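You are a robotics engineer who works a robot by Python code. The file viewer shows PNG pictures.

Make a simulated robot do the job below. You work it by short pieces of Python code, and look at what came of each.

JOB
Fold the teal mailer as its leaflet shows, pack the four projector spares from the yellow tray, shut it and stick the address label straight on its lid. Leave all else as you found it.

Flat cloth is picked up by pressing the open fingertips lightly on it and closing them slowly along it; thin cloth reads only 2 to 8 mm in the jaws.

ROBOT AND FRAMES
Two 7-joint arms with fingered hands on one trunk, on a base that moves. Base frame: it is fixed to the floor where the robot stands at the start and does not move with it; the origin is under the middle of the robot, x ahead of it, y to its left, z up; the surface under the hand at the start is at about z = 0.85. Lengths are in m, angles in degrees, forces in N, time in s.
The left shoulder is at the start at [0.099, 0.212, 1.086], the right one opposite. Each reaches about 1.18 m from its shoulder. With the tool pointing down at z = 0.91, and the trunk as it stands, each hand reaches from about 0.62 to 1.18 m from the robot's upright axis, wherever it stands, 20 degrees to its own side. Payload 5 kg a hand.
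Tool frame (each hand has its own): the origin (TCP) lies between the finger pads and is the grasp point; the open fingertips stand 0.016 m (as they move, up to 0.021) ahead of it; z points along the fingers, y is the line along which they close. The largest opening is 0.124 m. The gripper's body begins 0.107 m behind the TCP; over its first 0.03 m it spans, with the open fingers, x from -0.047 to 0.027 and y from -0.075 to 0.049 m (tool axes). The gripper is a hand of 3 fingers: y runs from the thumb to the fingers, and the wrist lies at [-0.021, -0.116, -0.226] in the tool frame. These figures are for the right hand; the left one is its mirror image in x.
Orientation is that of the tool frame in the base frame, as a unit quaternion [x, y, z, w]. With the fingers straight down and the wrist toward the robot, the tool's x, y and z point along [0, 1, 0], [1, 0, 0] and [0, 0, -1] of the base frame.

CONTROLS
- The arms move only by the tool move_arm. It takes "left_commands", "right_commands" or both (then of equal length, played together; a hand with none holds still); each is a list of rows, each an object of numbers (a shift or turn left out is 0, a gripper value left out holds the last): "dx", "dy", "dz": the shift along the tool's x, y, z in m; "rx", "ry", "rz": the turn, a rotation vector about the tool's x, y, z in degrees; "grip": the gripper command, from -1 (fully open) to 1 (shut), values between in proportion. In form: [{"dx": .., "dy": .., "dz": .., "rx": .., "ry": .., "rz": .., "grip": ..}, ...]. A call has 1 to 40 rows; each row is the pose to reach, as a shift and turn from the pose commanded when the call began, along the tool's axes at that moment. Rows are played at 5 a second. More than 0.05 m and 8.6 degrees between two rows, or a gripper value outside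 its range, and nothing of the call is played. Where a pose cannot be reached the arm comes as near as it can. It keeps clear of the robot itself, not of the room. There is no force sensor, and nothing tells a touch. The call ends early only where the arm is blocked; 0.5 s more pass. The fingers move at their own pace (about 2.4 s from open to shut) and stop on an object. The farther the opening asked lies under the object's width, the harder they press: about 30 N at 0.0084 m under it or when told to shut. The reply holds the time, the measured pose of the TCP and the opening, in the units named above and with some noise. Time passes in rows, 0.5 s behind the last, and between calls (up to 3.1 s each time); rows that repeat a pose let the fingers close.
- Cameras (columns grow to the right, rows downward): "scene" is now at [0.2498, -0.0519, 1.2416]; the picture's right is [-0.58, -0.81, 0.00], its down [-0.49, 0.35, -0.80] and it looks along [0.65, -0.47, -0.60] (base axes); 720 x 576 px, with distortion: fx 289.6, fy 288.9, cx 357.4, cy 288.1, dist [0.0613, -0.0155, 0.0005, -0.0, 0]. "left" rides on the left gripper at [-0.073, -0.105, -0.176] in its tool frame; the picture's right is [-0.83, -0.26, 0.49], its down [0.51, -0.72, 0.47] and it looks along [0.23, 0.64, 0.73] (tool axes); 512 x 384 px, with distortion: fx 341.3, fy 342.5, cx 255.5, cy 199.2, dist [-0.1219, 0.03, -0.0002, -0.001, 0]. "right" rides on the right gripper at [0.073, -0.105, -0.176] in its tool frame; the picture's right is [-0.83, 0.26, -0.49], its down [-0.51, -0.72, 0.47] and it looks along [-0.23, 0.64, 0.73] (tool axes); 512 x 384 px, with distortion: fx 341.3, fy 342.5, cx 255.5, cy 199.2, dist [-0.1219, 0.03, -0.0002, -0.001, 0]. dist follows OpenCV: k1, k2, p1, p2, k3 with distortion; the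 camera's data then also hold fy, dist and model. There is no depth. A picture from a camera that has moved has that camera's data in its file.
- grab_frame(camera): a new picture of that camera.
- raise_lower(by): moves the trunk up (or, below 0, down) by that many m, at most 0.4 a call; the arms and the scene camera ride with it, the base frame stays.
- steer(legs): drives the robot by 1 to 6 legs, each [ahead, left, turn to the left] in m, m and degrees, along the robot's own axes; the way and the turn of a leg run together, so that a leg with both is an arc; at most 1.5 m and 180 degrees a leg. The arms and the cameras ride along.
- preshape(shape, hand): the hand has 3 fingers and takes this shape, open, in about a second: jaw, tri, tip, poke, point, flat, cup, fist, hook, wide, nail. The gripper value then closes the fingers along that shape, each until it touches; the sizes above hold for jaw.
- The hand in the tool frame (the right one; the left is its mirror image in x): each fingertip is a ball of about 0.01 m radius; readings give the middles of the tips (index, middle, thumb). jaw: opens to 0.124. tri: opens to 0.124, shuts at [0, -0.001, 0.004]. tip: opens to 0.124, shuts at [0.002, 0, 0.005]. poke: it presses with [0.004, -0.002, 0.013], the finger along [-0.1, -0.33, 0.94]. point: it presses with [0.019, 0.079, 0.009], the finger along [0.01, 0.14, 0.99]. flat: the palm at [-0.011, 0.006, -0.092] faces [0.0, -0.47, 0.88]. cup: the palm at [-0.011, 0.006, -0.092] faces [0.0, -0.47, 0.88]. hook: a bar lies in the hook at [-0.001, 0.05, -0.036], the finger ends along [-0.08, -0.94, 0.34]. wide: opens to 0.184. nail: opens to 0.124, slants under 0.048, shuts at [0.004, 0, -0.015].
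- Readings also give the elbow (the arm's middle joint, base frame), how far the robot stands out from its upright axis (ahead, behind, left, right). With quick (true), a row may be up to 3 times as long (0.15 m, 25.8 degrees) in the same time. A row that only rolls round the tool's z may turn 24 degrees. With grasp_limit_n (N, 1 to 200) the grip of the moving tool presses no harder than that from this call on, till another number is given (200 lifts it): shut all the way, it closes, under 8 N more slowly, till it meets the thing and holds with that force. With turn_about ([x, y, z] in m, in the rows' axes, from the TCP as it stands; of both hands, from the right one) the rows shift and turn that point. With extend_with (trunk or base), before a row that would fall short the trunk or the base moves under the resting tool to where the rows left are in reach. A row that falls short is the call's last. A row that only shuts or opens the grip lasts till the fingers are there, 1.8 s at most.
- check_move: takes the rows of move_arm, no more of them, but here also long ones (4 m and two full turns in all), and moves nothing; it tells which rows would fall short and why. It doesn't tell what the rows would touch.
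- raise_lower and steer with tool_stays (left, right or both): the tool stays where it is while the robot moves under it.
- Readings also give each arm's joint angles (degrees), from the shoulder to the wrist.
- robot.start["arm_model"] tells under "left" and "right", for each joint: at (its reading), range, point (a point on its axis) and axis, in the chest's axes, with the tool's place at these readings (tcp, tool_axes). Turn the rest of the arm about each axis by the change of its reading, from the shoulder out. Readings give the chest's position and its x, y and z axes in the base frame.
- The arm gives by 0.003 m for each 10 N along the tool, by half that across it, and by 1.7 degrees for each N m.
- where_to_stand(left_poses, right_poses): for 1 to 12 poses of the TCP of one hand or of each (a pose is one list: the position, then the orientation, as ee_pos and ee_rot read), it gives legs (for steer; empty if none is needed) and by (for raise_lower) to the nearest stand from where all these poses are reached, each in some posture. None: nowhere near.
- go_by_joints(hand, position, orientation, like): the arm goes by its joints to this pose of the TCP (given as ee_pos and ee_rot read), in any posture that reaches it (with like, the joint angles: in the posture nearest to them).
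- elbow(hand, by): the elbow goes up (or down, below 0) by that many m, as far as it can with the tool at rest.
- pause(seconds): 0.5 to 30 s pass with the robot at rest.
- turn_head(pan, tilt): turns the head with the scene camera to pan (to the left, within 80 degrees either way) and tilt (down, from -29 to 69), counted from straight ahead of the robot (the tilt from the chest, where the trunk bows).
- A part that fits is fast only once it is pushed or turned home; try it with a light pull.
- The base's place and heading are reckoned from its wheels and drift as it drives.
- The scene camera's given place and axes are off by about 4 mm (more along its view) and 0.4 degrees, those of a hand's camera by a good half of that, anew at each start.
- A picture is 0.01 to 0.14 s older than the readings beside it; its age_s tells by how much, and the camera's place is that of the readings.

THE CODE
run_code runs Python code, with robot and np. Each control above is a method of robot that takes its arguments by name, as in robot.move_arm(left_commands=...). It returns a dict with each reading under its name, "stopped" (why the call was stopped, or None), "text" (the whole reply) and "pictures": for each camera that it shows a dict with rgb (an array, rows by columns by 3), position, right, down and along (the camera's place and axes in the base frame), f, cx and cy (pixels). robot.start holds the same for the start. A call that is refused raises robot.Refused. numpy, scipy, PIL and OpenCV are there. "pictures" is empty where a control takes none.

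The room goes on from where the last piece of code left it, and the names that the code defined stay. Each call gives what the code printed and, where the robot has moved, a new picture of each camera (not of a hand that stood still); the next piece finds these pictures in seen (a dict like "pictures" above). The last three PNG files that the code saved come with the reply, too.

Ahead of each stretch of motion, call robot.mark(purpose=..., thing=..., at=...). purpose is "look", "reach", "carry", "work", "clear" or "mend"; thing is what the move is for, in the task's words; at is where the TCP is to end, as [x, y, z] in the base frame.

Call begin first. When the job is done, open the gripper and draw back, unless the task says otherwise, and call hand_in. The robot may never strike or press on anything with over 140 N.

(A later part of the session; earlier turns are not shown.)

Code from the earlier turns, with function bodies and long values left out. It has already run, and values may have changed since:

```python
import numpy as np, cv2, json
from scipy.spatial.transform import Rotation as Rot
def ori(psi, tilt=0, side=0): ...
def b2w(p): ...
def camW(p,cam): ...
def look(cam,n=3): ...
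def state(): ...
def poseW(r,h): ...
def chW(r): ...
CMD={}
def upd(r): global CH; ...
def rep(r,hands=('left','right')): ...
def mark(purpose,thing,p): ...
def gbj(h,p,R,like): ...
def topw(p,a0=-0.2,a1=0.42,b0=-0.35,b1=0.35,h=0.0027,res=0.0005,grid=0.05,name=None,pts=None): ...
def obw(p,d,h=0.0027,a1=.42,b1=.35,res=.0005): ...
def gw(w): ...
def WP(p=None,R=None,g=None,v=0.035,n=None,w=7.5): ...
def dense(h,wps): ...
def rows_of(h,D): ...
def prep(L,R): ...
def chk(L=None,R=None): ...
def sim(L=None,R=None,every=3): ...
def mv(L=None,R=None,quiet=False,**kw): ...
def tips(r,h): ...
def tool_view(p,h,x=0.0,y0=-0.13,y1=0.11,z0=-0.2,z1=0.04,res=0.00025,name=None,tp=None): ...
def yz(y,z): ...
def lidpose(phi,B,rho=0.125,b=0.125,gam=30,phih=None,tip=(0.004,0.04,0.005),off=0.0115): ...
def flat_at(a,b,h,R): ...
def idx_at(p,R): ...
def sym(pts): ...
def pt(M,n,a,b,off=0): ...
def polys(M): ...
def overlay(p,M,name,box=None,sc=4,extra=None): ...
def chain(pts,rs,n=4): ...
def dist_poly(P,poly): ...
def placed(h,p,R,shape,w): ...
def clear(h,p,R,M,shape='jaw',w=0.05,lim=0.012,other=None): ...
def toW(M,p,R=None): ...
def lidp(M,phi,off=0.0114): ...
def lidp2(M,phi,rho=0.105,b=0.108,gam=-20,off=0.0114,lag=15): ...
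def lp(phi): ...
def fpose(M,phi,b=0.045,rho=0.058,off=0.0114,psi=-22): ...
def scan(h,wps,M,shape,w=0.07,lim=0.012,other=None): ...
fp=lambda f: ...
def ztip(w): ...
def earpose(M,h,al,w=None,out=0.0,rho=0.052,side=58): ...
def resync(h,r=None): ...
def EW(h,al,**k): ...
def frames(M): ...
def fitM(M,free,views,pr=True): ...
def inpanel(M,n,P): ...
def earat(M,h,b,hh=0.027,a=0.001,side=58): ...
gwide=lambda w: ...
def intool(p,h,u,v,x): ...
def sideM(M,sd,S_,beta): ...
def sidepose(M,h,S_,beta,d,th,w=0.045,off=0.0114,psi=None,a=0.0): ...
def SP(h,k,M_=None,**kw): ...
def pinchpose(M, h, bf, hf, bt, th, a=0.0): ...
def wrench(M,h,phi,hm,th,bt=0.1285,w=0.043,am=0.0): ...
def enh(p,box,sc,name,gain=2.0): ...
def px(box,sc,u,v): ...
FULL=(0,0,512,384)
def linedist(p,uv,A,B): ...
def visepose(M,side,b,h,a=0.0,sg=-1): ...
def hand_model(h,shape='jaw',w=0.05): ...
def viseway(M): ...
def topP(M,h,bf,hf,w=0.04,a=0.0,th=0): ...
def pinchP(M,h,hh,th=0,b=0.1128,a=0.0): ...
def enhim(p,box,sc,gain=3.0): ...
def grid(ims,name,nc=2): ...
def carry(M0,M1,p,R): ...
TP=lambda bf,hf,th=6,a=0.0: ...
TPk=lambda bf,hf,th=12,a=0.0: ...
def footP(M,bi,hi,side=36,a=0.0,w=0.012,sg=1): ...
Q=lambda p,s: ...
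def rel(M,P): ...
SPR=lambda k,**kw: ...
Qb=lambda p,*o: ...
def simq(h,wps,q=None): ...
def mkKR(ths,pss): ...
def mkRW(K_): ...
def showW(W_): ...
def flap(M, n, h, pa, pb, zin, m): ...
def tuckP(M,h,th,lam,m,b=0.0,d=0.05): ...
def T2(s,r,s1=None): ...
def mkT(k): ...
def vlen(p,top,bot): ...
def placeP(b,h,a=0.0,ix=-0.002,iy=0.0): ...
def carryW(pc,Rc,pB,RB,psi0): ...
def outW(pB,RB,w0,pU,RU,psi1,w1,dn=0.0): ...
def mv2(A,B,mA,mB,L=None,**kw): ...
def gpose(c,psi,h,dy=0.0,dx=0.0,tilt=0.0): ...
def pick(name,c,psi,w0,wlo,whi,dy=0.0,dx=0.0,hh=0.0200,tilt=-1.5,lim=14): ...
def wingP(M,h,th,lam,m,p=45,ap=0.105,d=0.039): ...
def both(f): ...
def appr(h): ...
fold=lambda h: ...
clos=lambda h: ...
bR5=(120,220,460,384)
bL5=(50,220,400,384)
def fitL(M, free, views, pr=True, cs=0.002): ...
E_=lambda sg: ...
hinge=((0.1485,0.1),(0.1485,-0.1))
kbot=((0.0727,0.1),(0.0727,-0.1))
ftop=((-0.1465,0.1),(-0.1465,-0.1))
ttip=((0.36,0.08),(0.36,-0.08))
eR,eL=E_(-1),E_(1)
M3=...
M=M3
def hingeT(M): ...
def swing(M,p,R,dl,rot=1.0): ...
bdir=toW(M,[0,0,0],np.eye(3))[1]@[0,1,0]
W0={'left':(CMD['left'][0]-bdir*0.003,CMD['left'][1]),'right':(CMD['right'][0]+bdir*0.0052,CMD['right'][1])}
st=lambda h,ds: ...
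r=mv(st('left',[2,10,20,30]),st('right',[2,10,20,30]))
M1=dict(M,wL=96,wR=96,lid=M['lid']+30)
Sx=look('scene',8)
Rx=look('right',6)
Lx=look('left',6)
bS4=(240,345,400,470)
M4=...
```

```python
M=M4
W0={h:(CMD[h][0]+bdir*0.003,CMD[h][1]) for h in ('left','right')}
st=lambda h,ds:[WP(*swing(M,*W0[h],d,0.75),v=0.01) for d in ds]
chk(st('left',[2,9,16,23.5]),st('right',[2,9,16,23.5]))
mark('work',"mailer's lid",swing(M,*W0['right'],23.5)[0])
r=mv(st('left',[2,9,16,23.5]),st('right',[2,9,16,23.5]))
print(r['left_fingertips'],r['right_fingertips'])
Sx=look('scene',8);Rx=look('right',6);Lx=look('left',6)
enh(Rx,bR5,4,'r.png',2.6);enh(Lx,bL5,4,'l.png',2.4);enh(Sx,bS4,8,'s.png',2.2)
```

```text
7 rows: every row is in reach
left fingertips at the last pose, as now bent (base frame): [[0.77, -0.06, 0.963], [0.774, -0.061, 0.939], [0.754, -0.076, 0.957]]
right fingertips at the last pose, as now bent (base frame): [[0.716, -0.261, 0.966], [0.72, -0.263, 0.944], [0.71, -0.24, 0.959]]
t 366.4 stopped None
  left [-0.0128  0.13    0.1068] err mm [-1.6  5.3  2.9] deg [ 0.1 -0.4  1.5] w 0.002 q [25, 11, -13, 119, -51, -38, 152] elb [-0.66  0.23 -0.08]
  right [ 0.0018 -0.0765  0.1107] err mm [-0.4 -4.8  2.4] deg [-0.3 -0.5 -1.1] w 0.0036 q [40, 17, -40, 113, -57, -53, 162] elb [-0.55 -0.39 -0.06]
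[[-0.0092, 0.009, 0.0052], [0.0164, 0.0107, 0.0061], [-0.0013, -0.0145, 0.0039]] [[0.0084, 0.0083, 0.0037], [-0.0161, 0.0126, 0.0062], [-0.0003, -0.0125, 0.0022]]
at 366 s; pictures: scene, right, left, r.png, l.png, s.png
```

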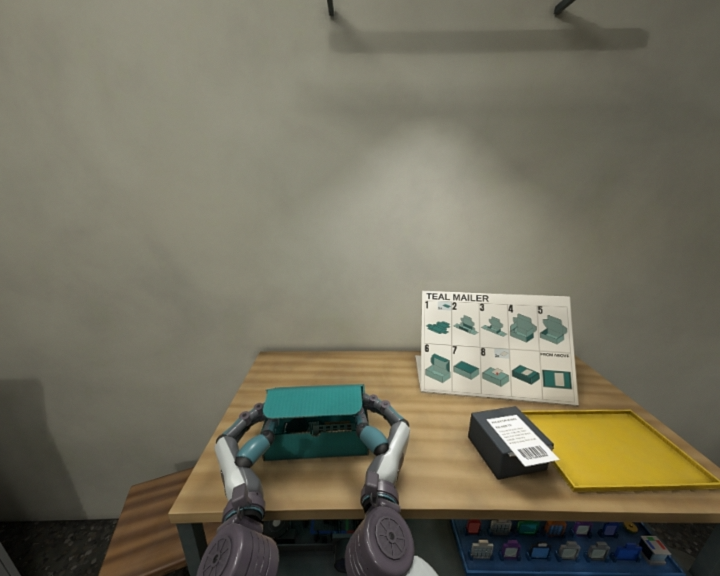

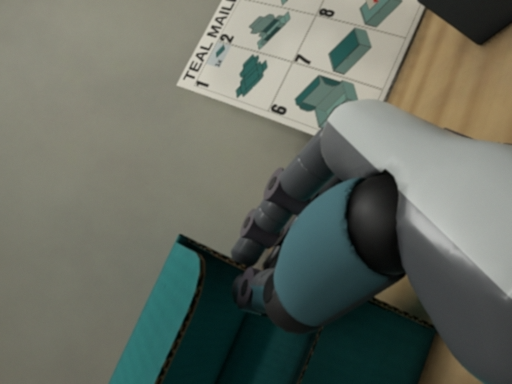

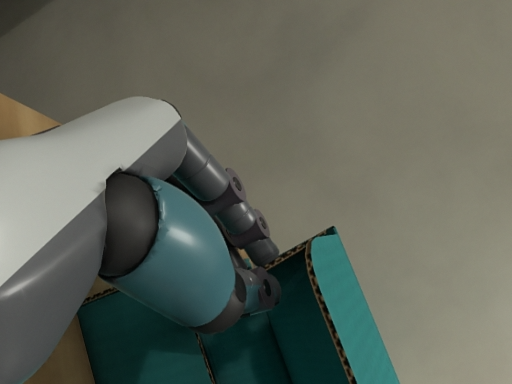

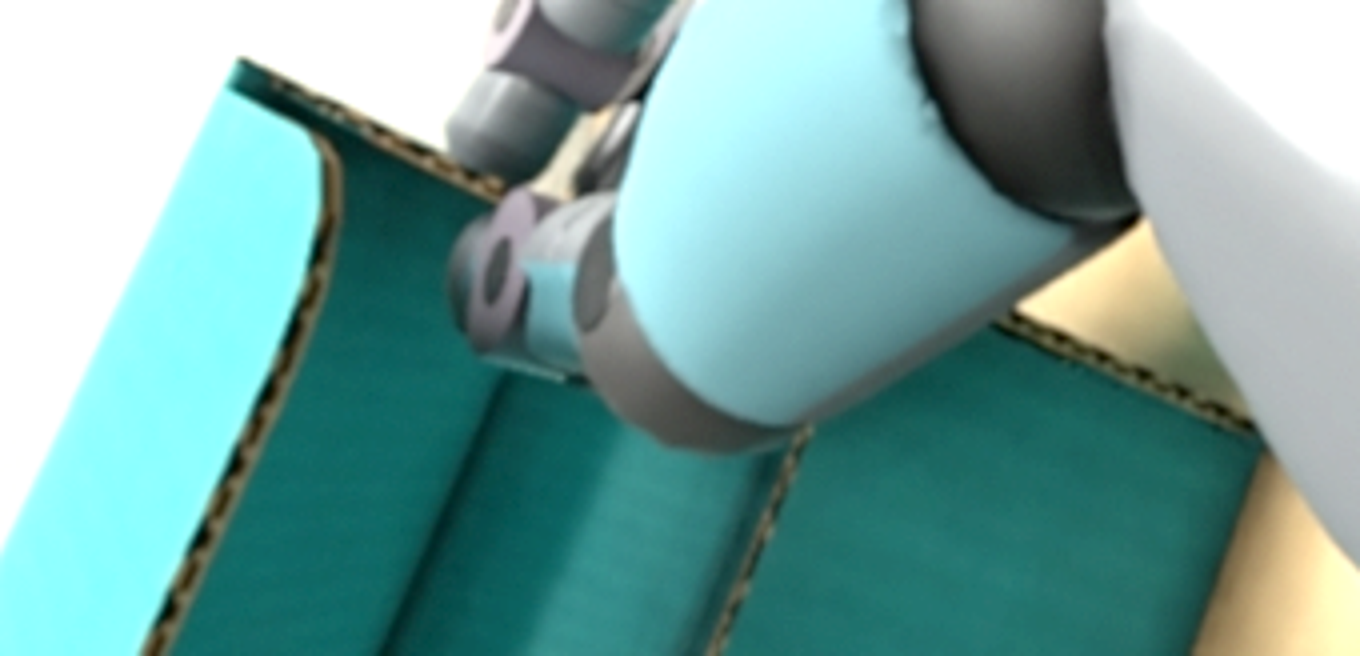

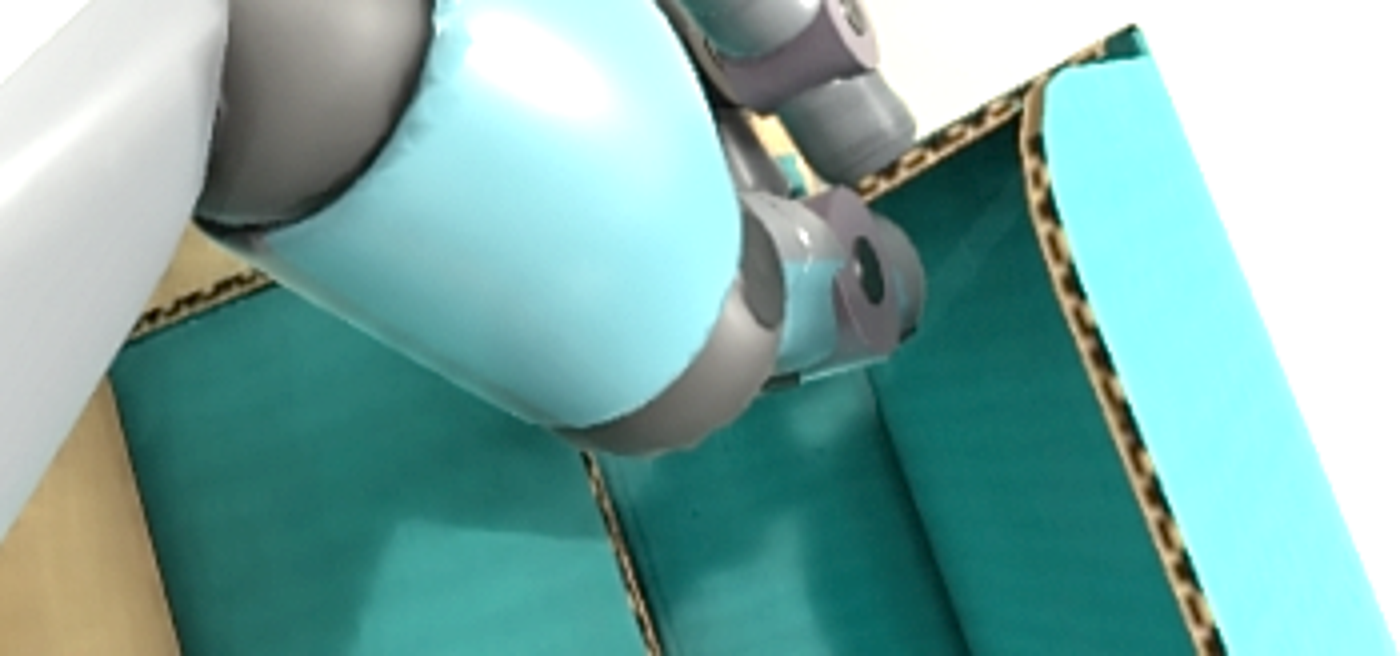

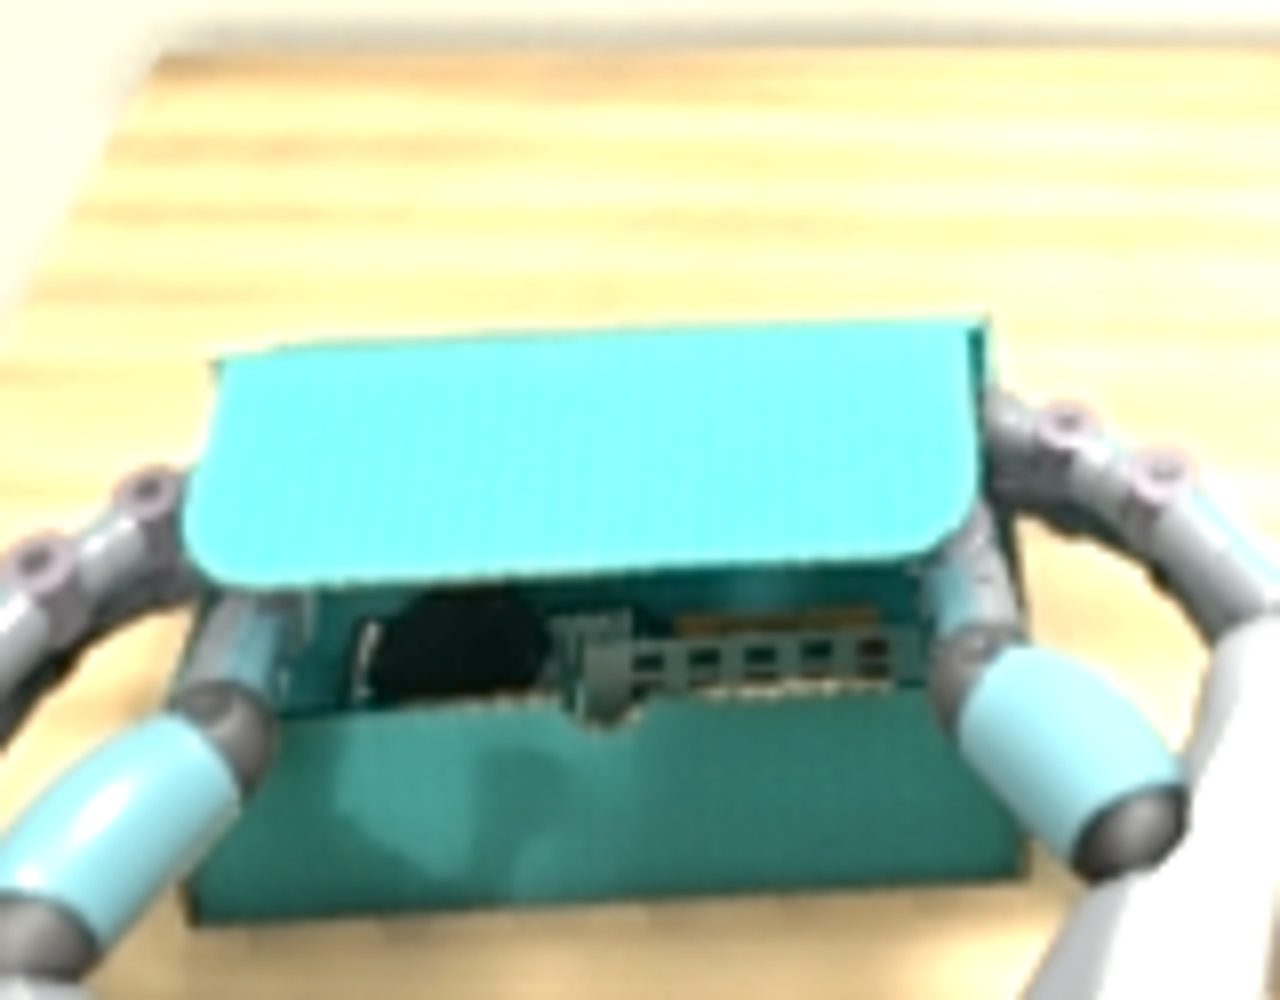

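```python
fbot=((-0.0753,0.1),(-0.0753,-0.1))
V=[(Sx,bS4,8,[('SL',-0.076,0.1165,192,926),('SR',-0.076,-0.1165,1027,875),('F',*ftop,450,708),('F',*ftop,850,686),('F',-0.1465,0,603,699),('tuck',*ttip,600,570),('lid',0.292,0.1056,212,362),('lid',0.292,-0.1056,986,319)]),
 (Rx,bR5,4,[('lid',0.292,-0.1056,242,60),('wR',0.286,-0.1056,275,82),('wR',*eR['wtop'],495,190),('wR',*eR['wtop'],400,142),('SR',(-0.076,-0.12),(-0.076,-0.19),1020,322),('SR',-0.076,-0.1165,1260,432),('F',*ftop,720,640),('F',*ftop,803,435),('base',*fbot,1198,640,-0.00135),('lid',*hinge,500,390,0.00135),('lid',*hinge,392,640,0.00135),('tuck',*ttip,160,635),('tuck',*ttip,285,365)]),
 (Lx,bL5,4,[('lid',0.292,0.1056,1135,27),('wL',0.286,0.1056,1103,47),('wL',*eL['wtop'],870,188),('wL',*eL['wtop'],990,117),('SL',(-0.076,0.12),(-0.076,0.19),255,281),('SL',(-0.076,0.12),(-0.076,0.19),145,322),('F',*ftop,650,640),('F',*ftop,588,460),('base',*fbot,178,640,-0.00135),('lid',*hinge,878,400,0.00135),('lid',*hinge,962,640,0.00135),('tuck',*ttip,1203,640),('tuck',*ttip,1100,365)])]
M5=fitL(dict(M,lid=M['lid']+22),['a','b','yaw','K','lid','wL','wR','tuck','F'],V)
M6=fitL(dict(M,lid=M['lid']+22),['a','b','yaw','K','lid','wL','wR','tuck','F','pitch','h'],V)
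for h in ('left','right'):
    T=frames(M5)['wL' if h=='left' else 'wR'];print(h,((tips(r,h)-T[1])@T[0]-[0.1485,0,0]).round(4),rel(M5,tips(r,h)))
print(Sx['position'])
overlay(Sx,M5,'s.png',bS4,8)
```

```text
{'a': 0.0368, 'b': 0.0325, 'yaw': 2.8, 'K': 91.8, 'lid': 50.6, 'wL': 101.3, 'wR': 92.6, 'tuck': 50.6, 'F': 89.6} cam mm [-1.3  0.1 -3.1 -0.5  1.4 -0.4  1.9 -1.5 -0.6] res [ 0.   0.3  0.2  0.4  0.6  0.5  0.4 -0.7 -0.  -0.6 -0.4 -0.   0.8  0.8  0.9 -2.2 -2.   0.  -0.   0.2  0.5 -0.  -0.  -0.1  0.7  0.2  0.5 -0.5 -0.
 -1.8  0.7  1.  -1.5  0.2 -0.5  0.1 -0.8 -0.3 -0.2  0.1 -0.8  0.5  1.  -0.2]
{'a': 0.0332, 'b': 0.0323, 'yaw': 2.9, 'K': 90.8, 'lid': 53.3, 'wL': 100.9, 'wR': 92.2, 'tuck': 50.4, 'F': 85.8, 'pitch': 1.5, 'h': 0.0006} cam mm [-0.   0.  -2.  -1.2  1.8  1.   1.3 -1.8  0.8] res [-0.3  0.   0.5  0.   0.1  0.   0.2 -0.1  0.2 -0.4 -0.5  0.   0.6  0.8  1.3 -2.2 -1.6  0.1 -0.1  0.2  0.6 -0.2  0.1 -0.   0.6  0.   0.3 -0.5 -0.
 -1.7  1.2  1.  -1.   0.2 -0.3  0.3 -0.4 -0.1  0.   0.  -1.   0.3  0.9 -0.3]
left [[ 0.1106  0.1392 -0.0078]
 [ 0.0921  0.157  -0.0096]
 [ 0.1151  0.1549  0.0109]] [[-0.037   0.1067  0.116 ]
 [-0.0332  0.1049  0.0907]
 [-0.0478  0.0853  0.1095]]
right [[ 0.11   -0.1352 -0.009 ]
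 [ 0.0902 -0.1504 -0.0105]
 [ 0.1133 -0.149   0.0086]] [[-0.0337 -0.1132  0.1192]
 [-0.0275 -0.114   0.0951]
 [-0.0443 -0.0951  0.111 ]]
[-0.5331 -0.0571  0.5859]
s.png box (240, 345, 400, 470) sc 8
at 366 s; pictures: s.png
```

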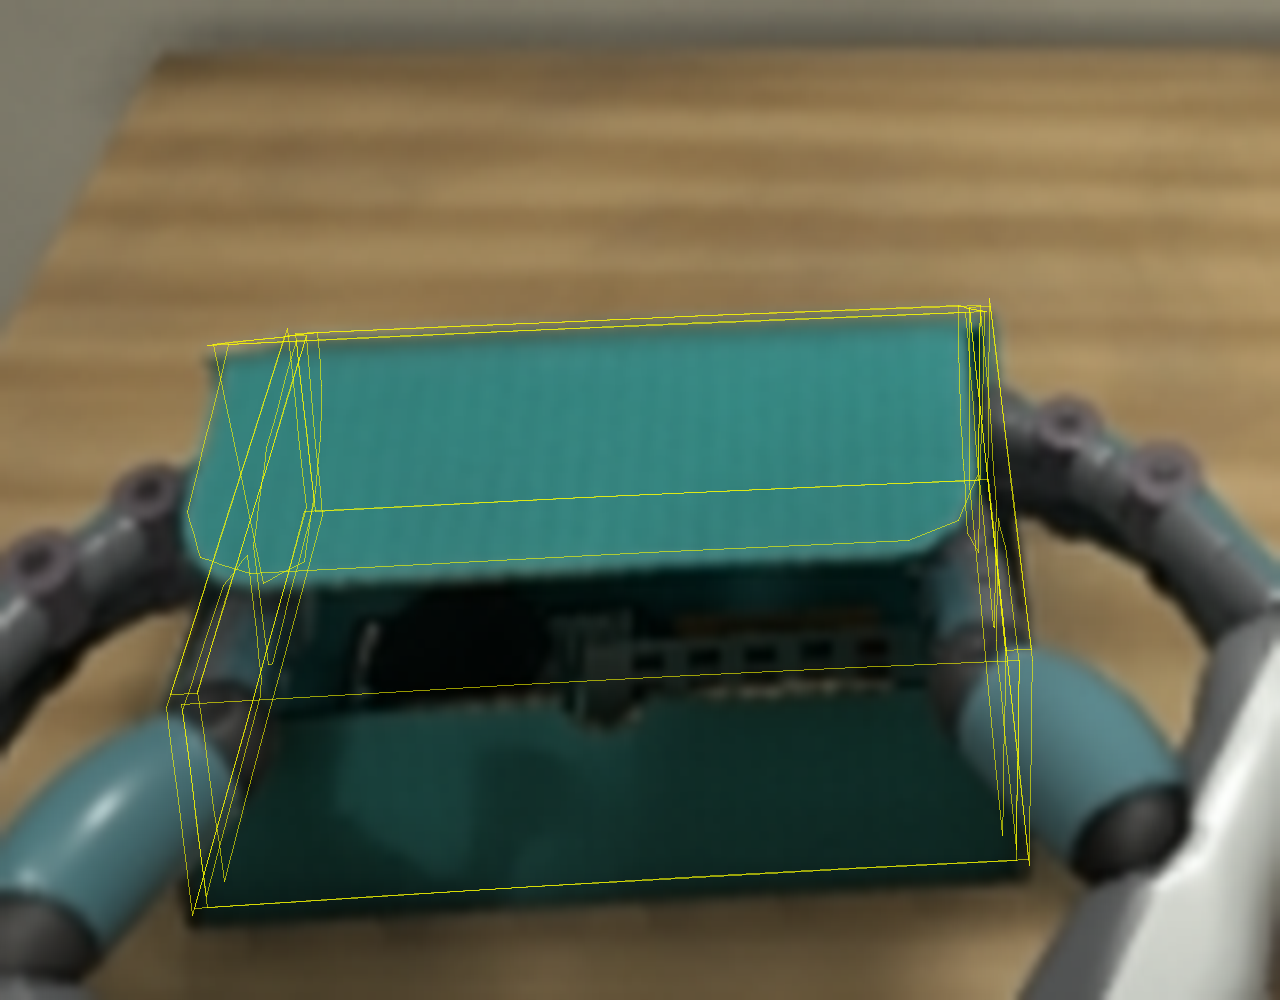

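```python
M=dict(M5,K=90,lid=52.5,F=88.5,a=0.035)
def presP(M,lam,s=0.075,b=-0.062,psi=55,w=0.07,tilt=0,side=0,pen=0.0):
    c=pt(dict(M,lid=lam),'lid',0.1485+s,b,-(0.0114-pen));R=toW(M,[0,0,0],ori(psi,tilt,side))[1]
    return c-R@[0.009,w/2+0.01,0.005],R
def guideP(M,lam,th,b=-0.015,d=0.045,gap=0.0,hd=-24,pitch=4):
    c=pt(dict(M,lid=lam,tuck=th),'tuck',0.292+d,b,-(0.0118+gap))
    R0_=np.array([[0,0,-1],[0,1,0],[1,0,0.]]).T   # left hand: z ahead, y left, x down
    R=toW(M,[0,0,0],Rot.from_euler('ZY',[hd,pitch],degrees=True).as_matrix()@R0_)[1]
    return c-R@[0.016,0.011,0.005],R
pr,Rr=CMD['right'];pl,Rl=CMD['left']
print('left now',(toW(M,[0,0,0],np.eye(3))[1].T@Rl).round(2))
pr1=pr-bdir*0.008;pl1=pl+bdir*0.0135
pP,RP=presP(M,52.5,pen=0.0015)
def slerp(R0,R1,t): return Rot.from_rotvec(Rot.from_matrix(R1@R0.T).as_rotvec()*t).as_matrix()@R0
Rm=toW(M,[0,0,0],ori(0,32,42))[1]
RA=[WP(pr1,Rr,n=3),WP(pr1-bdir*0.001,g=gwide(0.026),n=2),WP(pr1-Rr@[0,0,0.036]+[0,0,0.003],g=gwide(0.034),v=0.02),
    WP(toW(M,[-0.092,-0.165,0.135]),slerp(Rr,Rm,0.35),v=0.03,w=8.3),WP(toW(M,[-0.05,-0.185,0.18]),Rm,g=gwide(0.05),w=8.3),
    WP(pP+[-0.004,-0.025,0.05],slerp(Rm,RP,0.8),g=gwide(0.07),w=8.3),WP(pP+[0.002,0,0.015],RP,v=0.025,w=8.3),WP(pP,RP,n=2)]
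LA=[WP(pl1,Rl,n=3)]
Mw=dict(M,wL=89,wR=89)
oth=placed('left',pl1,Rl,'jaw',0.003)
for i,(p,R,g) in enumerate(dense('right',RA)):
    c=clear('right',p,R,Mw,'jaw',(1-g)*0.092,0.006,oth)
    if c: print(i,c)
o=simq('right',RA)
for i,(q,e,el) in enumerate(o):
    if i%4==0 or i==len(o)-1 or e>0.002: print('  ',i,q.round(0),round(e*1000,1),el.round(2))
chk(LA,RA)
for lam in (52.5,60,70,80,90): print(lam,clear('right',*presP(M,lam),dict(Mw,lid=lam,tuck=95),'jaw',0.07,0.008))
```

```text
left now [[ 0.08  0.46  0.88]
 [-0.12  0.88 -0.45]
 [-0.99 -0.07  0.12]]
0 [('index', 'wR', -6), ('middle', 'SR', 5), ('middle', 'TR', 5), ('middle', 'wR', -8), ('thumb', 'wR', 1)]
1 [('index', 'wR', -3), ('middle', 'SR', 6), ('middle', 'TR', 6), ('middle', 'wR', -5), ('thumb', 'wR', -2)]
2 [('index', 'wR', 0), ('middle', 'wR', -3), ('thumb', 'wR', -5)]
3 [('index', 'wR', 6), ('middle', 'wR', 4), ('thumb', 'wR', 0)]
4 [('thumb', 'wR', 5)]
5 [('thumb', 'wR', 3)]
25 [('index', 'lid', 5)]
26 [('index', 'lid', -2)]
   0 [ 40.  17. -40. 113. -55. -52. 162.] 0.0 [-0.55 -0.39 -0.06]
   4 [ 40.  18. -40. 113. -55. -52. 162.] 0.0 [-0.55 -0.4  -0.06]
   8 [ 40.  32. -41. 124. -42. -53. 149.] 0.0 [-0.56 -0.51 -0.01]
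   12 [ 59.  49. -49. 128. -10. -53. 122.] 0.0 [-0.48 -0.62  0.12]
   16 [ 83.  54. -63. 121.  25. -45.  86.] 0.0 [-0.42 -0.64  0.23]
   20 [103.  49. -76. 108.  66. -43.  36.] 0.0 [-0.35 -0.61  0.32]
   24 [109.  35. -81.  92.  85. -58.  -2.] 0.0 [-0.28 -0.52  0.34]
   26 [108.  36. -81.  93.  84. -57.  -2.] 0.0 [-0.28 -0.53  0.33]
27 rows: every row is in reach
left fingertips at the last pose, as now bent (base frame): [[0.774, -0.047, 0.963], [0.777, -0.049, 0.938], [0.758, -0.064, 0.956]]
right fingertips at the last pose, as now bent (base frame): [[0.748, -0.254, 0.98], [0.768, -0.271, 0.978], [0.738, -0.275, 0.981]]
52.5 [('index', 'lid', 0)]
60 [('index', 'lid', 0)]
70 [('index', 'lid', 0), ('middle', 'lid', 7)]
80 [('index', 'lid', 0), ('middle', 'lid', 4)]
90 [('index', 'lid', 0), ('middle', 'lid', 0)]
at 366 s; pictures: scene
```

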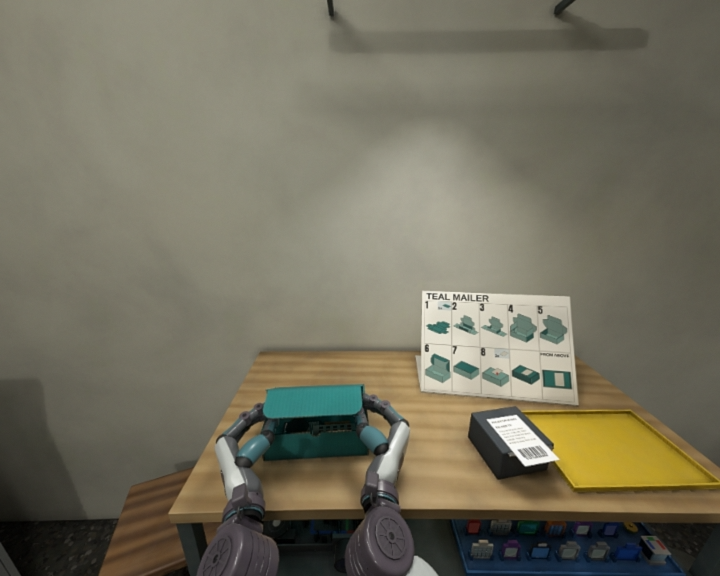

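```python
RA[1]=WP(pr1+bdir*0.001,g=gwide(0.03),n=2);RA[2]=WP(pr1-Rr@[0,0,0.036]+bdir*0.003+[0,0,0.003],g=gwide(0.038),v=0.02)
mark('reach',"mailer's lid",pP)
r=mv(LA,RA[:-1])
Sx=look('scene',8);Rx=look('right',6);Lx=look('left',6)
overlay(Sx,Mw,'s.png',bS4,8);overlay(dict(Rx,rgb=(np.clip(Rx['rgb']/255*1.6,0,1)**.8*255).astype(np.uint8)),Mw,'r.png',FULL,2.4);overlay(Lx,Mw,'l.png',FULL,2.2)
```

```text
t 373.1 stopped None
  left [-0.011   0.1392  0.1043] err mm [0.9 1.  0.4] deg [0.2 0.1 0.2] w 0.0019 q [25, 13, -12, 119, -48, -37, 151] elb [-0.66  0.25 -0.08]
  right [ 0.0435 -0.0711  0.15  ] err mm [-0.7  0.2  0.6] deg [-0.1  0.1 -0.2] w 0.0686 q [108, 35, -78, 93, 84, -60, -2] elb [-0.28 -0.53  0.33]
s.png box (240, 345, 400, 470) sc 8
r.png box (0, 0, 512, 384) sc 2.4
l.png box (0, 0, 512, 384) sc 2.2
at 373 s; pictures: scene, right, left, s.png, r.png, l.png
```

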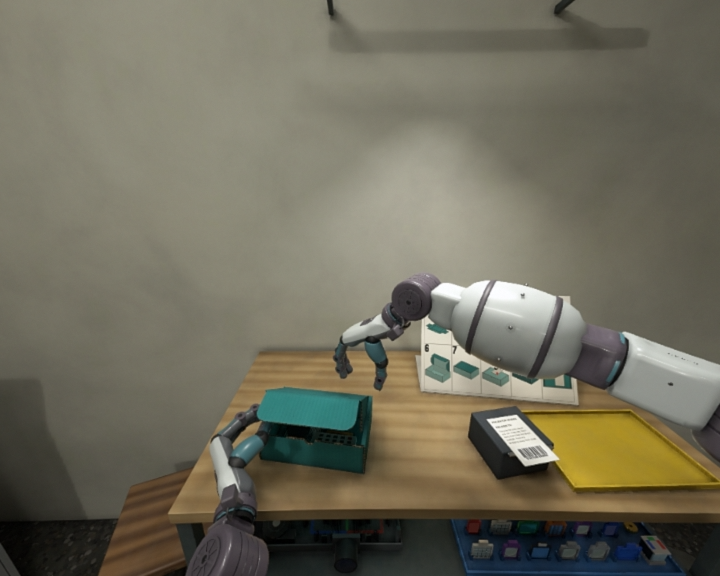

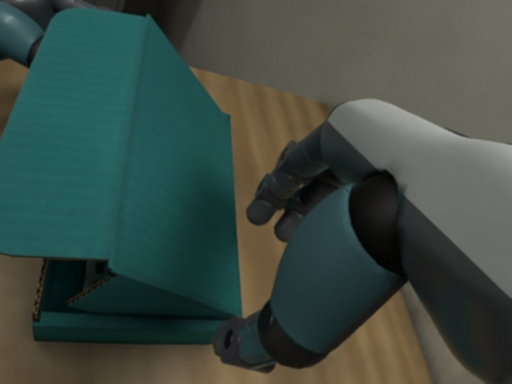

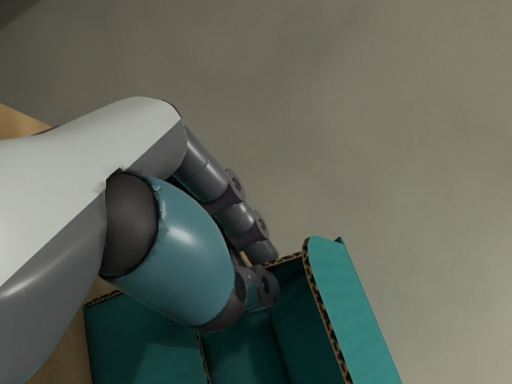

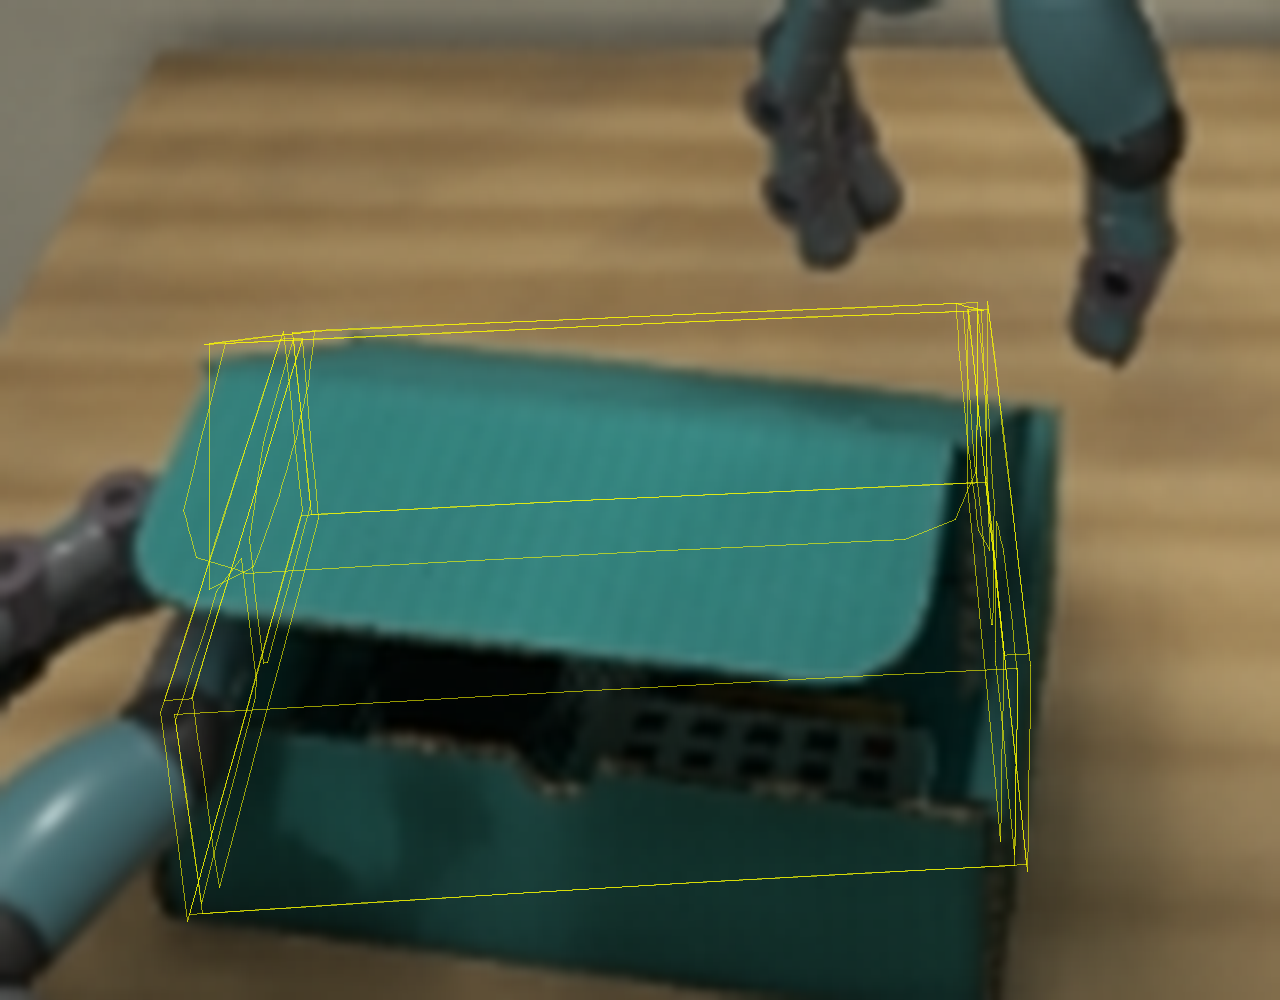

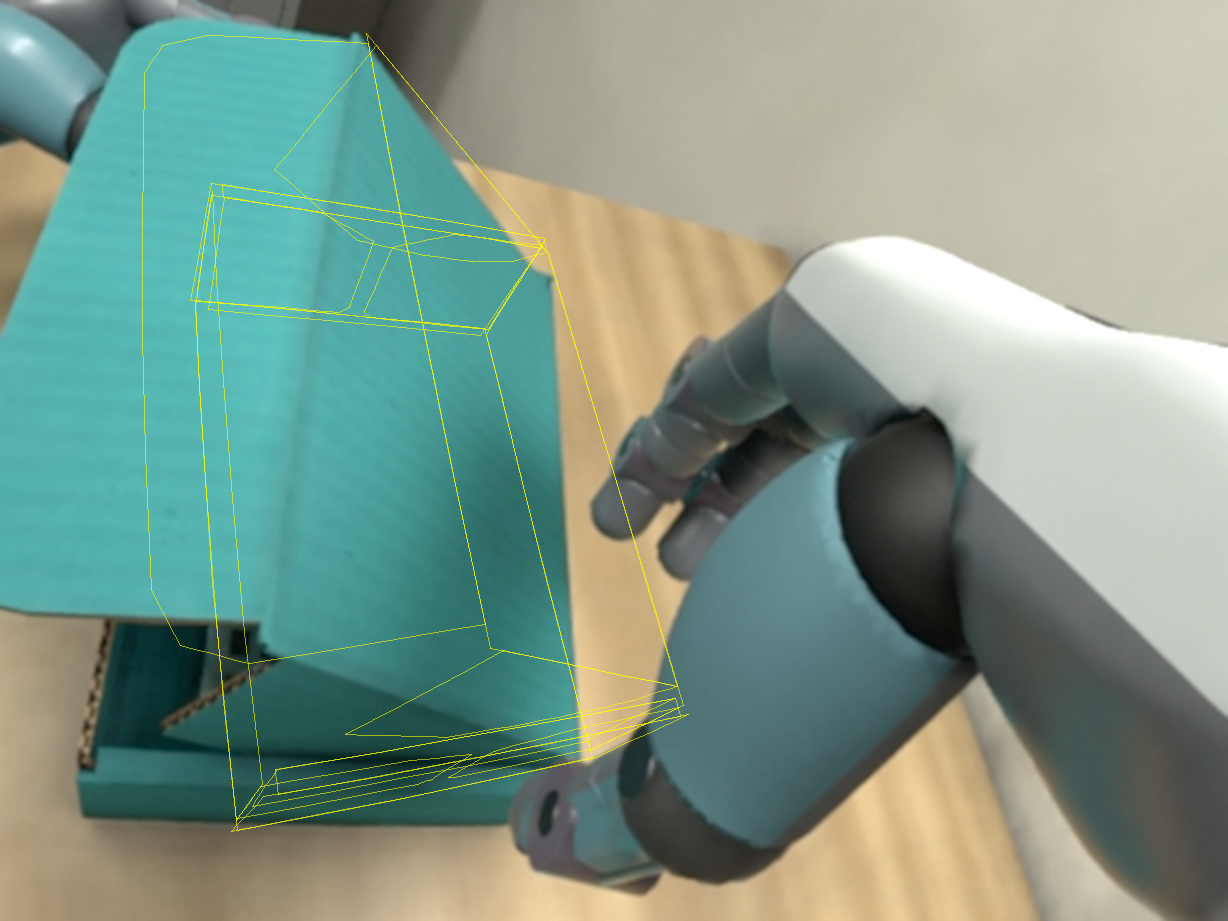

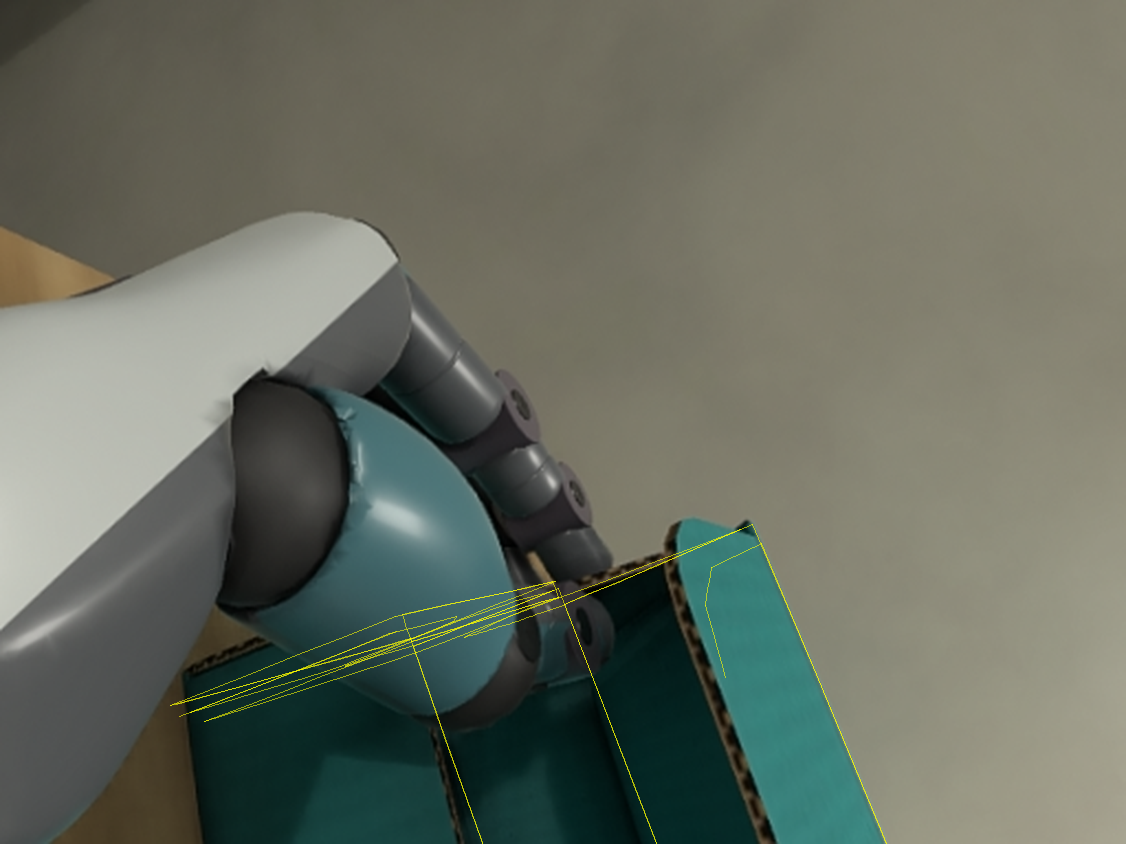

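```python
bR6=(0,0,270,360);enh(Rx,bR6,3.4,'r.png',1.9);bS5=(240,365,400,485);enh(Sx,bS5,8,'s.png',2.0);enh(Lx,bL5,4,'l.png',2.4)
```

```text
at 373 s; pictures: r.png, s.png, l.png
```

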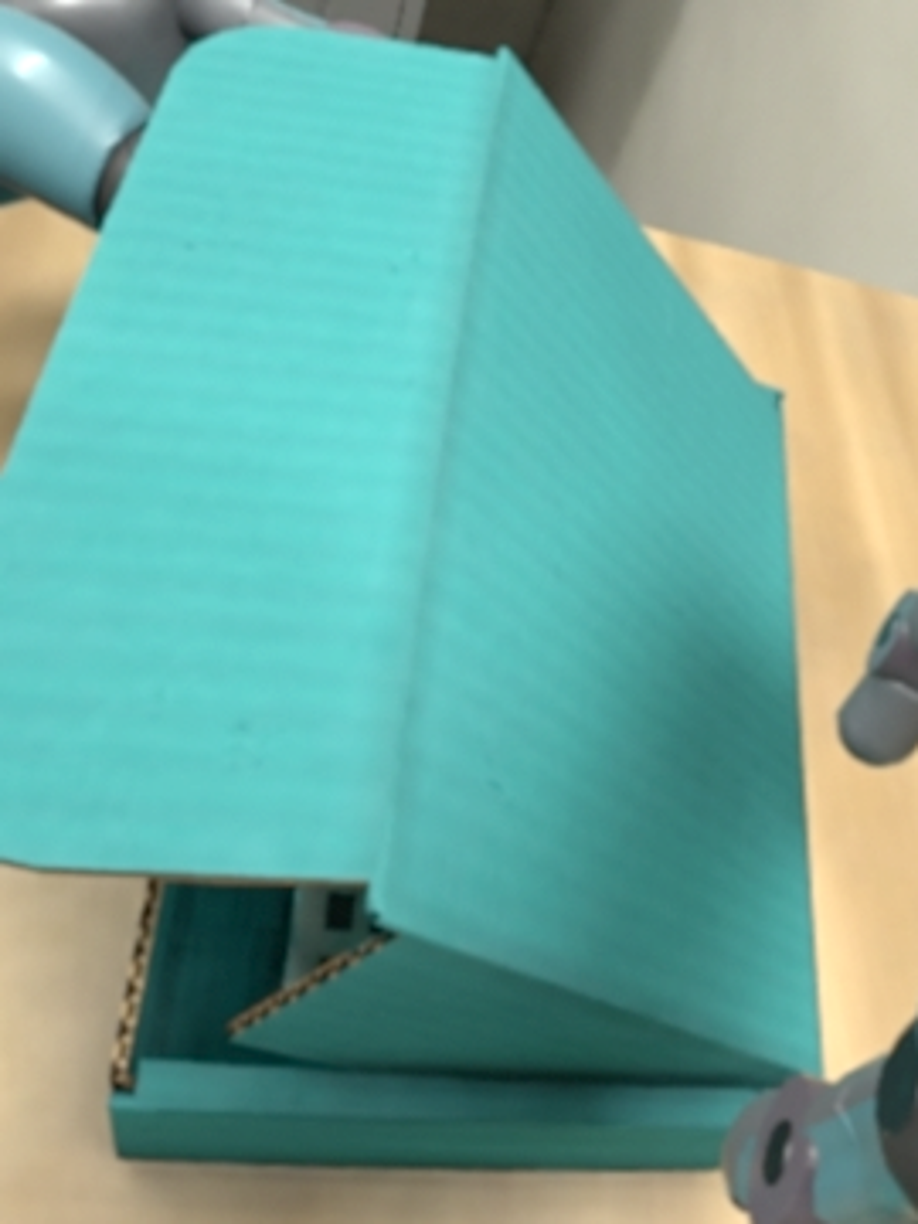

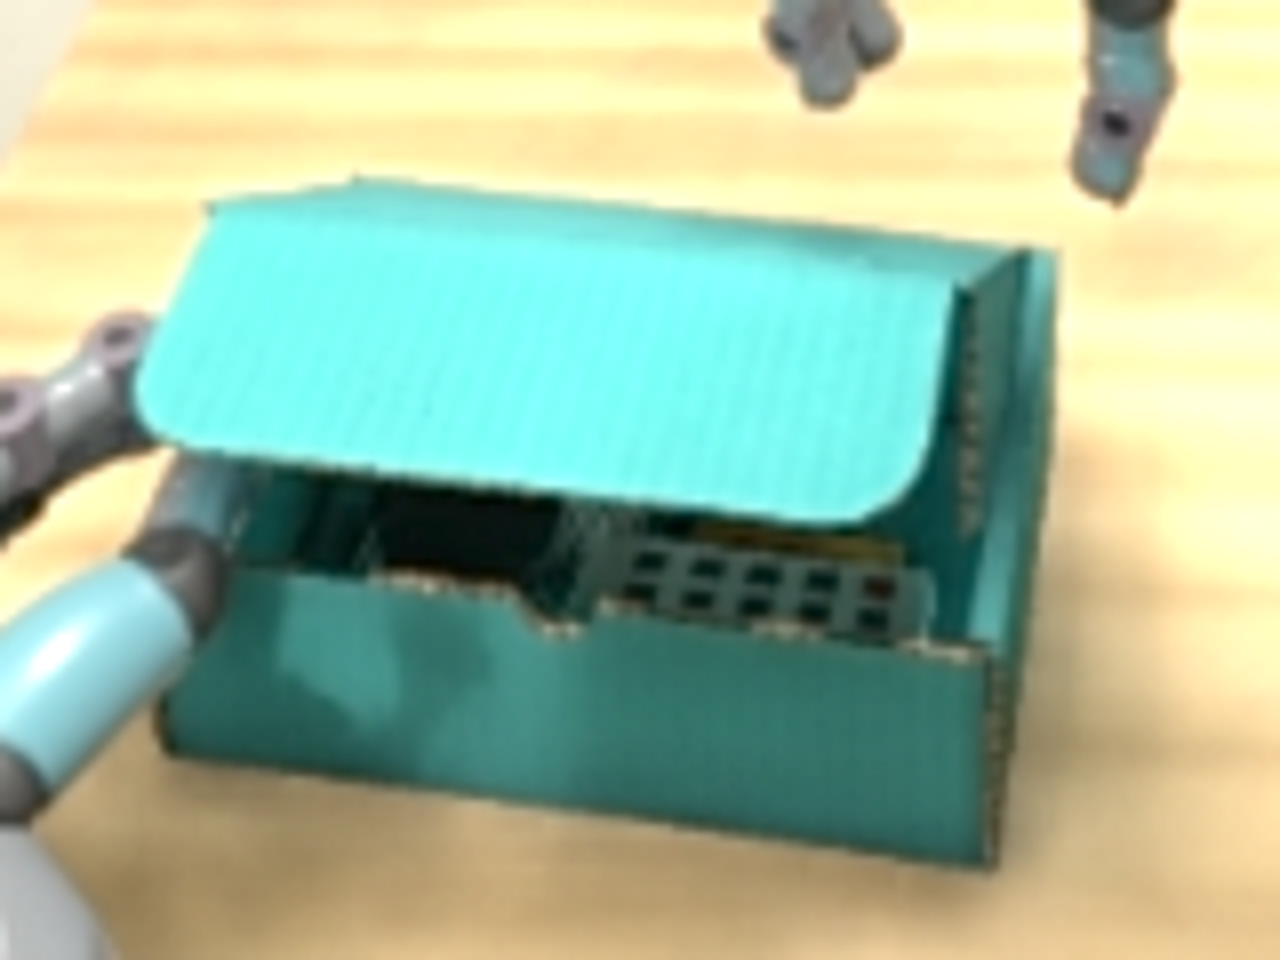

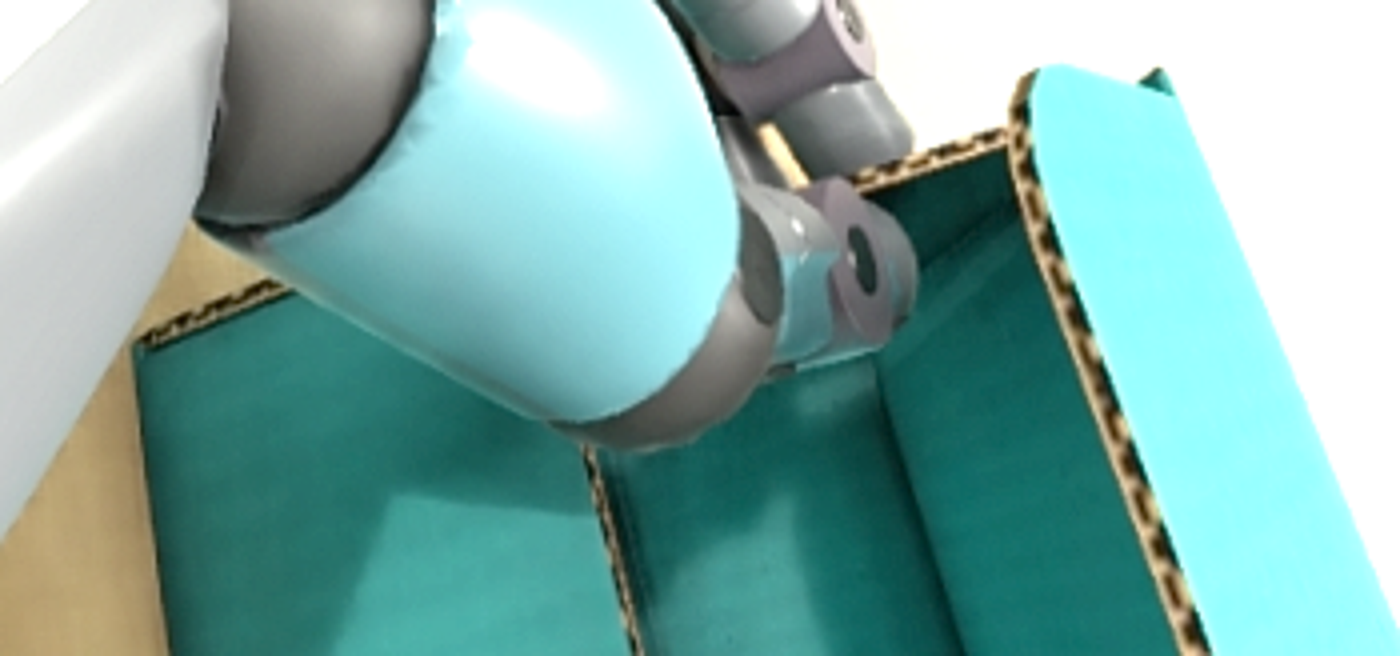

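```python
V=[(Sx,bS5,8,[('SL',-0.076,0.1165,163,750),('SR',-0.076,-0.1165,994,866),('SR',-0.076,-0.19,1003,650),('SR',0.076,-0.19,1053,252),('F',*ftop,450,586),('F',*ftop,790,631),('F',-0.1465,0,562,601),('tuck',*ttip,500,486),('lid',0.292,0.1056,208,207),('lid',0.292,-0.1056,965,287),('K',0.1485,0.113,356,179),('wR',0.2639,-0.169,968,533)]),
 (Rx,bR6,3.4,[('lid',0.292,0.1056,505,49),('lid',0.292,-0.1056,375,916),('wR',0.286,-0.1056,393,933),('wR',0.2639,-0.169,231,1032),('K',0.1485,0.113,781,397),('lid',*hinge,805,800,-0.00135),('SR',-0.076,-0.19,112,1100),('SR',-0.076,-0.1165,120,1155),('base',(-0.07,-0.1178),(0.07,-0.1178),700,1169,-0.00135),('F',*ftop,148,900),('F',-0.1465,-0.113,121,1085),('tuck',*ttip,100,235),('tuck',*ttip,10,450),('TR',*eR['tin'],150,1058,-0.00135),('TR',*eR['tin'],700,1086,-0.00135)]),
 (Lx,bL5,4,[('lid',0.292,0.1056,1160,70),('wL',*eL['wtop'],870,180),('wL',*eL['wtop'],990,141),('SL',(-0.076,0.12),(-0.076,0.19),270,291),('SL',-0.076,0.1165,140,342),('F',*ftop,633,640),('F',*ftop,590,455),('base',*fbot,167,640,-0.00135),('lid',*hinge,882,400,0.00135),('lid',*hinge,960,640,0.00135),('tuck',*ttip,1190,640),('tuck',*ttip,1092,365)])]
M7=fitL(dict(M,yaw=-10,a=0.01),['a','b','yaw','K','lid','wL','wR','tuck','F'],V)
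M8=fitL(dict(M,yaw=-10,a=0.01),['a','b','yaw','K','lid','wL','wR','tuck','F','pitch','roll','h'],V)
overlay(dict(Rx,rgb=(np.clip(Rx['rgb']/255*1.6,0,1)**.8*255).astype(np.uint8)),M7,'r.png',bR6,3.2)
```

```text
{'a': 0.0153, 'b': 0.0259, 'yaw': -9.4, 'K': 91.7, 'lid': 51.4, 'wL': 91.5, 'wR': 88.9, 'tuck': 51.1, 'F': 88.8} cam mm [ 0.4  0.2 -4.3 -2.6 -0.2 -1.1  2.  -0.   0.1] res [ 0.4  0.3 -0.2  0.5 -1.   0.7  0.6 -0.9  0.   0.1 -0.6 -0.2  0.  -0.8 -0.8  1.  -0.6  1.2 -0.  -0.1  0.4 -0.2  0.3 -0.5  0.7  3.2 -0.9 -1.4 -0.1
 -0.6  0.   0.6  0.2  0.2  0.2  1.  -1.8  1.7 -0.6 -0.7 -0.2  0.   0.7  0.5 -0.3  0.   0.2 -0.4  0.2 -0.8  0.6  0.2 -0.4  0.8  1.   0.7  0.4 -0.4]
{'a': 0.0151, 'b': 0.0263, 'yaw': -9.4, 'K': 91.8, 'lid': 51.5, 'wL': 91.1, 'wR': 89.0, 'tuck': 51.0, 'F': 88.5, 'pitch': 0.3, 'roll': 0.2, 'h': -0.0018} cam mm [ 0.7  0.1 -2.8 -2.7 -0.   0.7  1.7 -0.1  1.8] res [ 0.2  0.2 -0.3  0.5 -1.   0.7  0.6 -0.7  0.1  0.1 -0.6 -0.3  0.  -0.6 -0.8  1.1 -0.4  1.2 -0.  -0.   0.5 -0.2  0.2 -0.4  1.5  3.3 -0.2 -1.3 -0.1
 -0.7 -0.2  0.3  0.5  0.   0.   0.5 -1.4  1.4 -0.8 -0.9 -0.3  0.1  0.9  0.7 -0.1  0.6  0.1 -0.2  0.5 -0.9  0.1  0.2 -0.2  0.7  0.6  0.2  0.3 -0.3]
r.png box (0, 0, 270, 360) sc 3.2
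at 373 s; pictures: r.png
```

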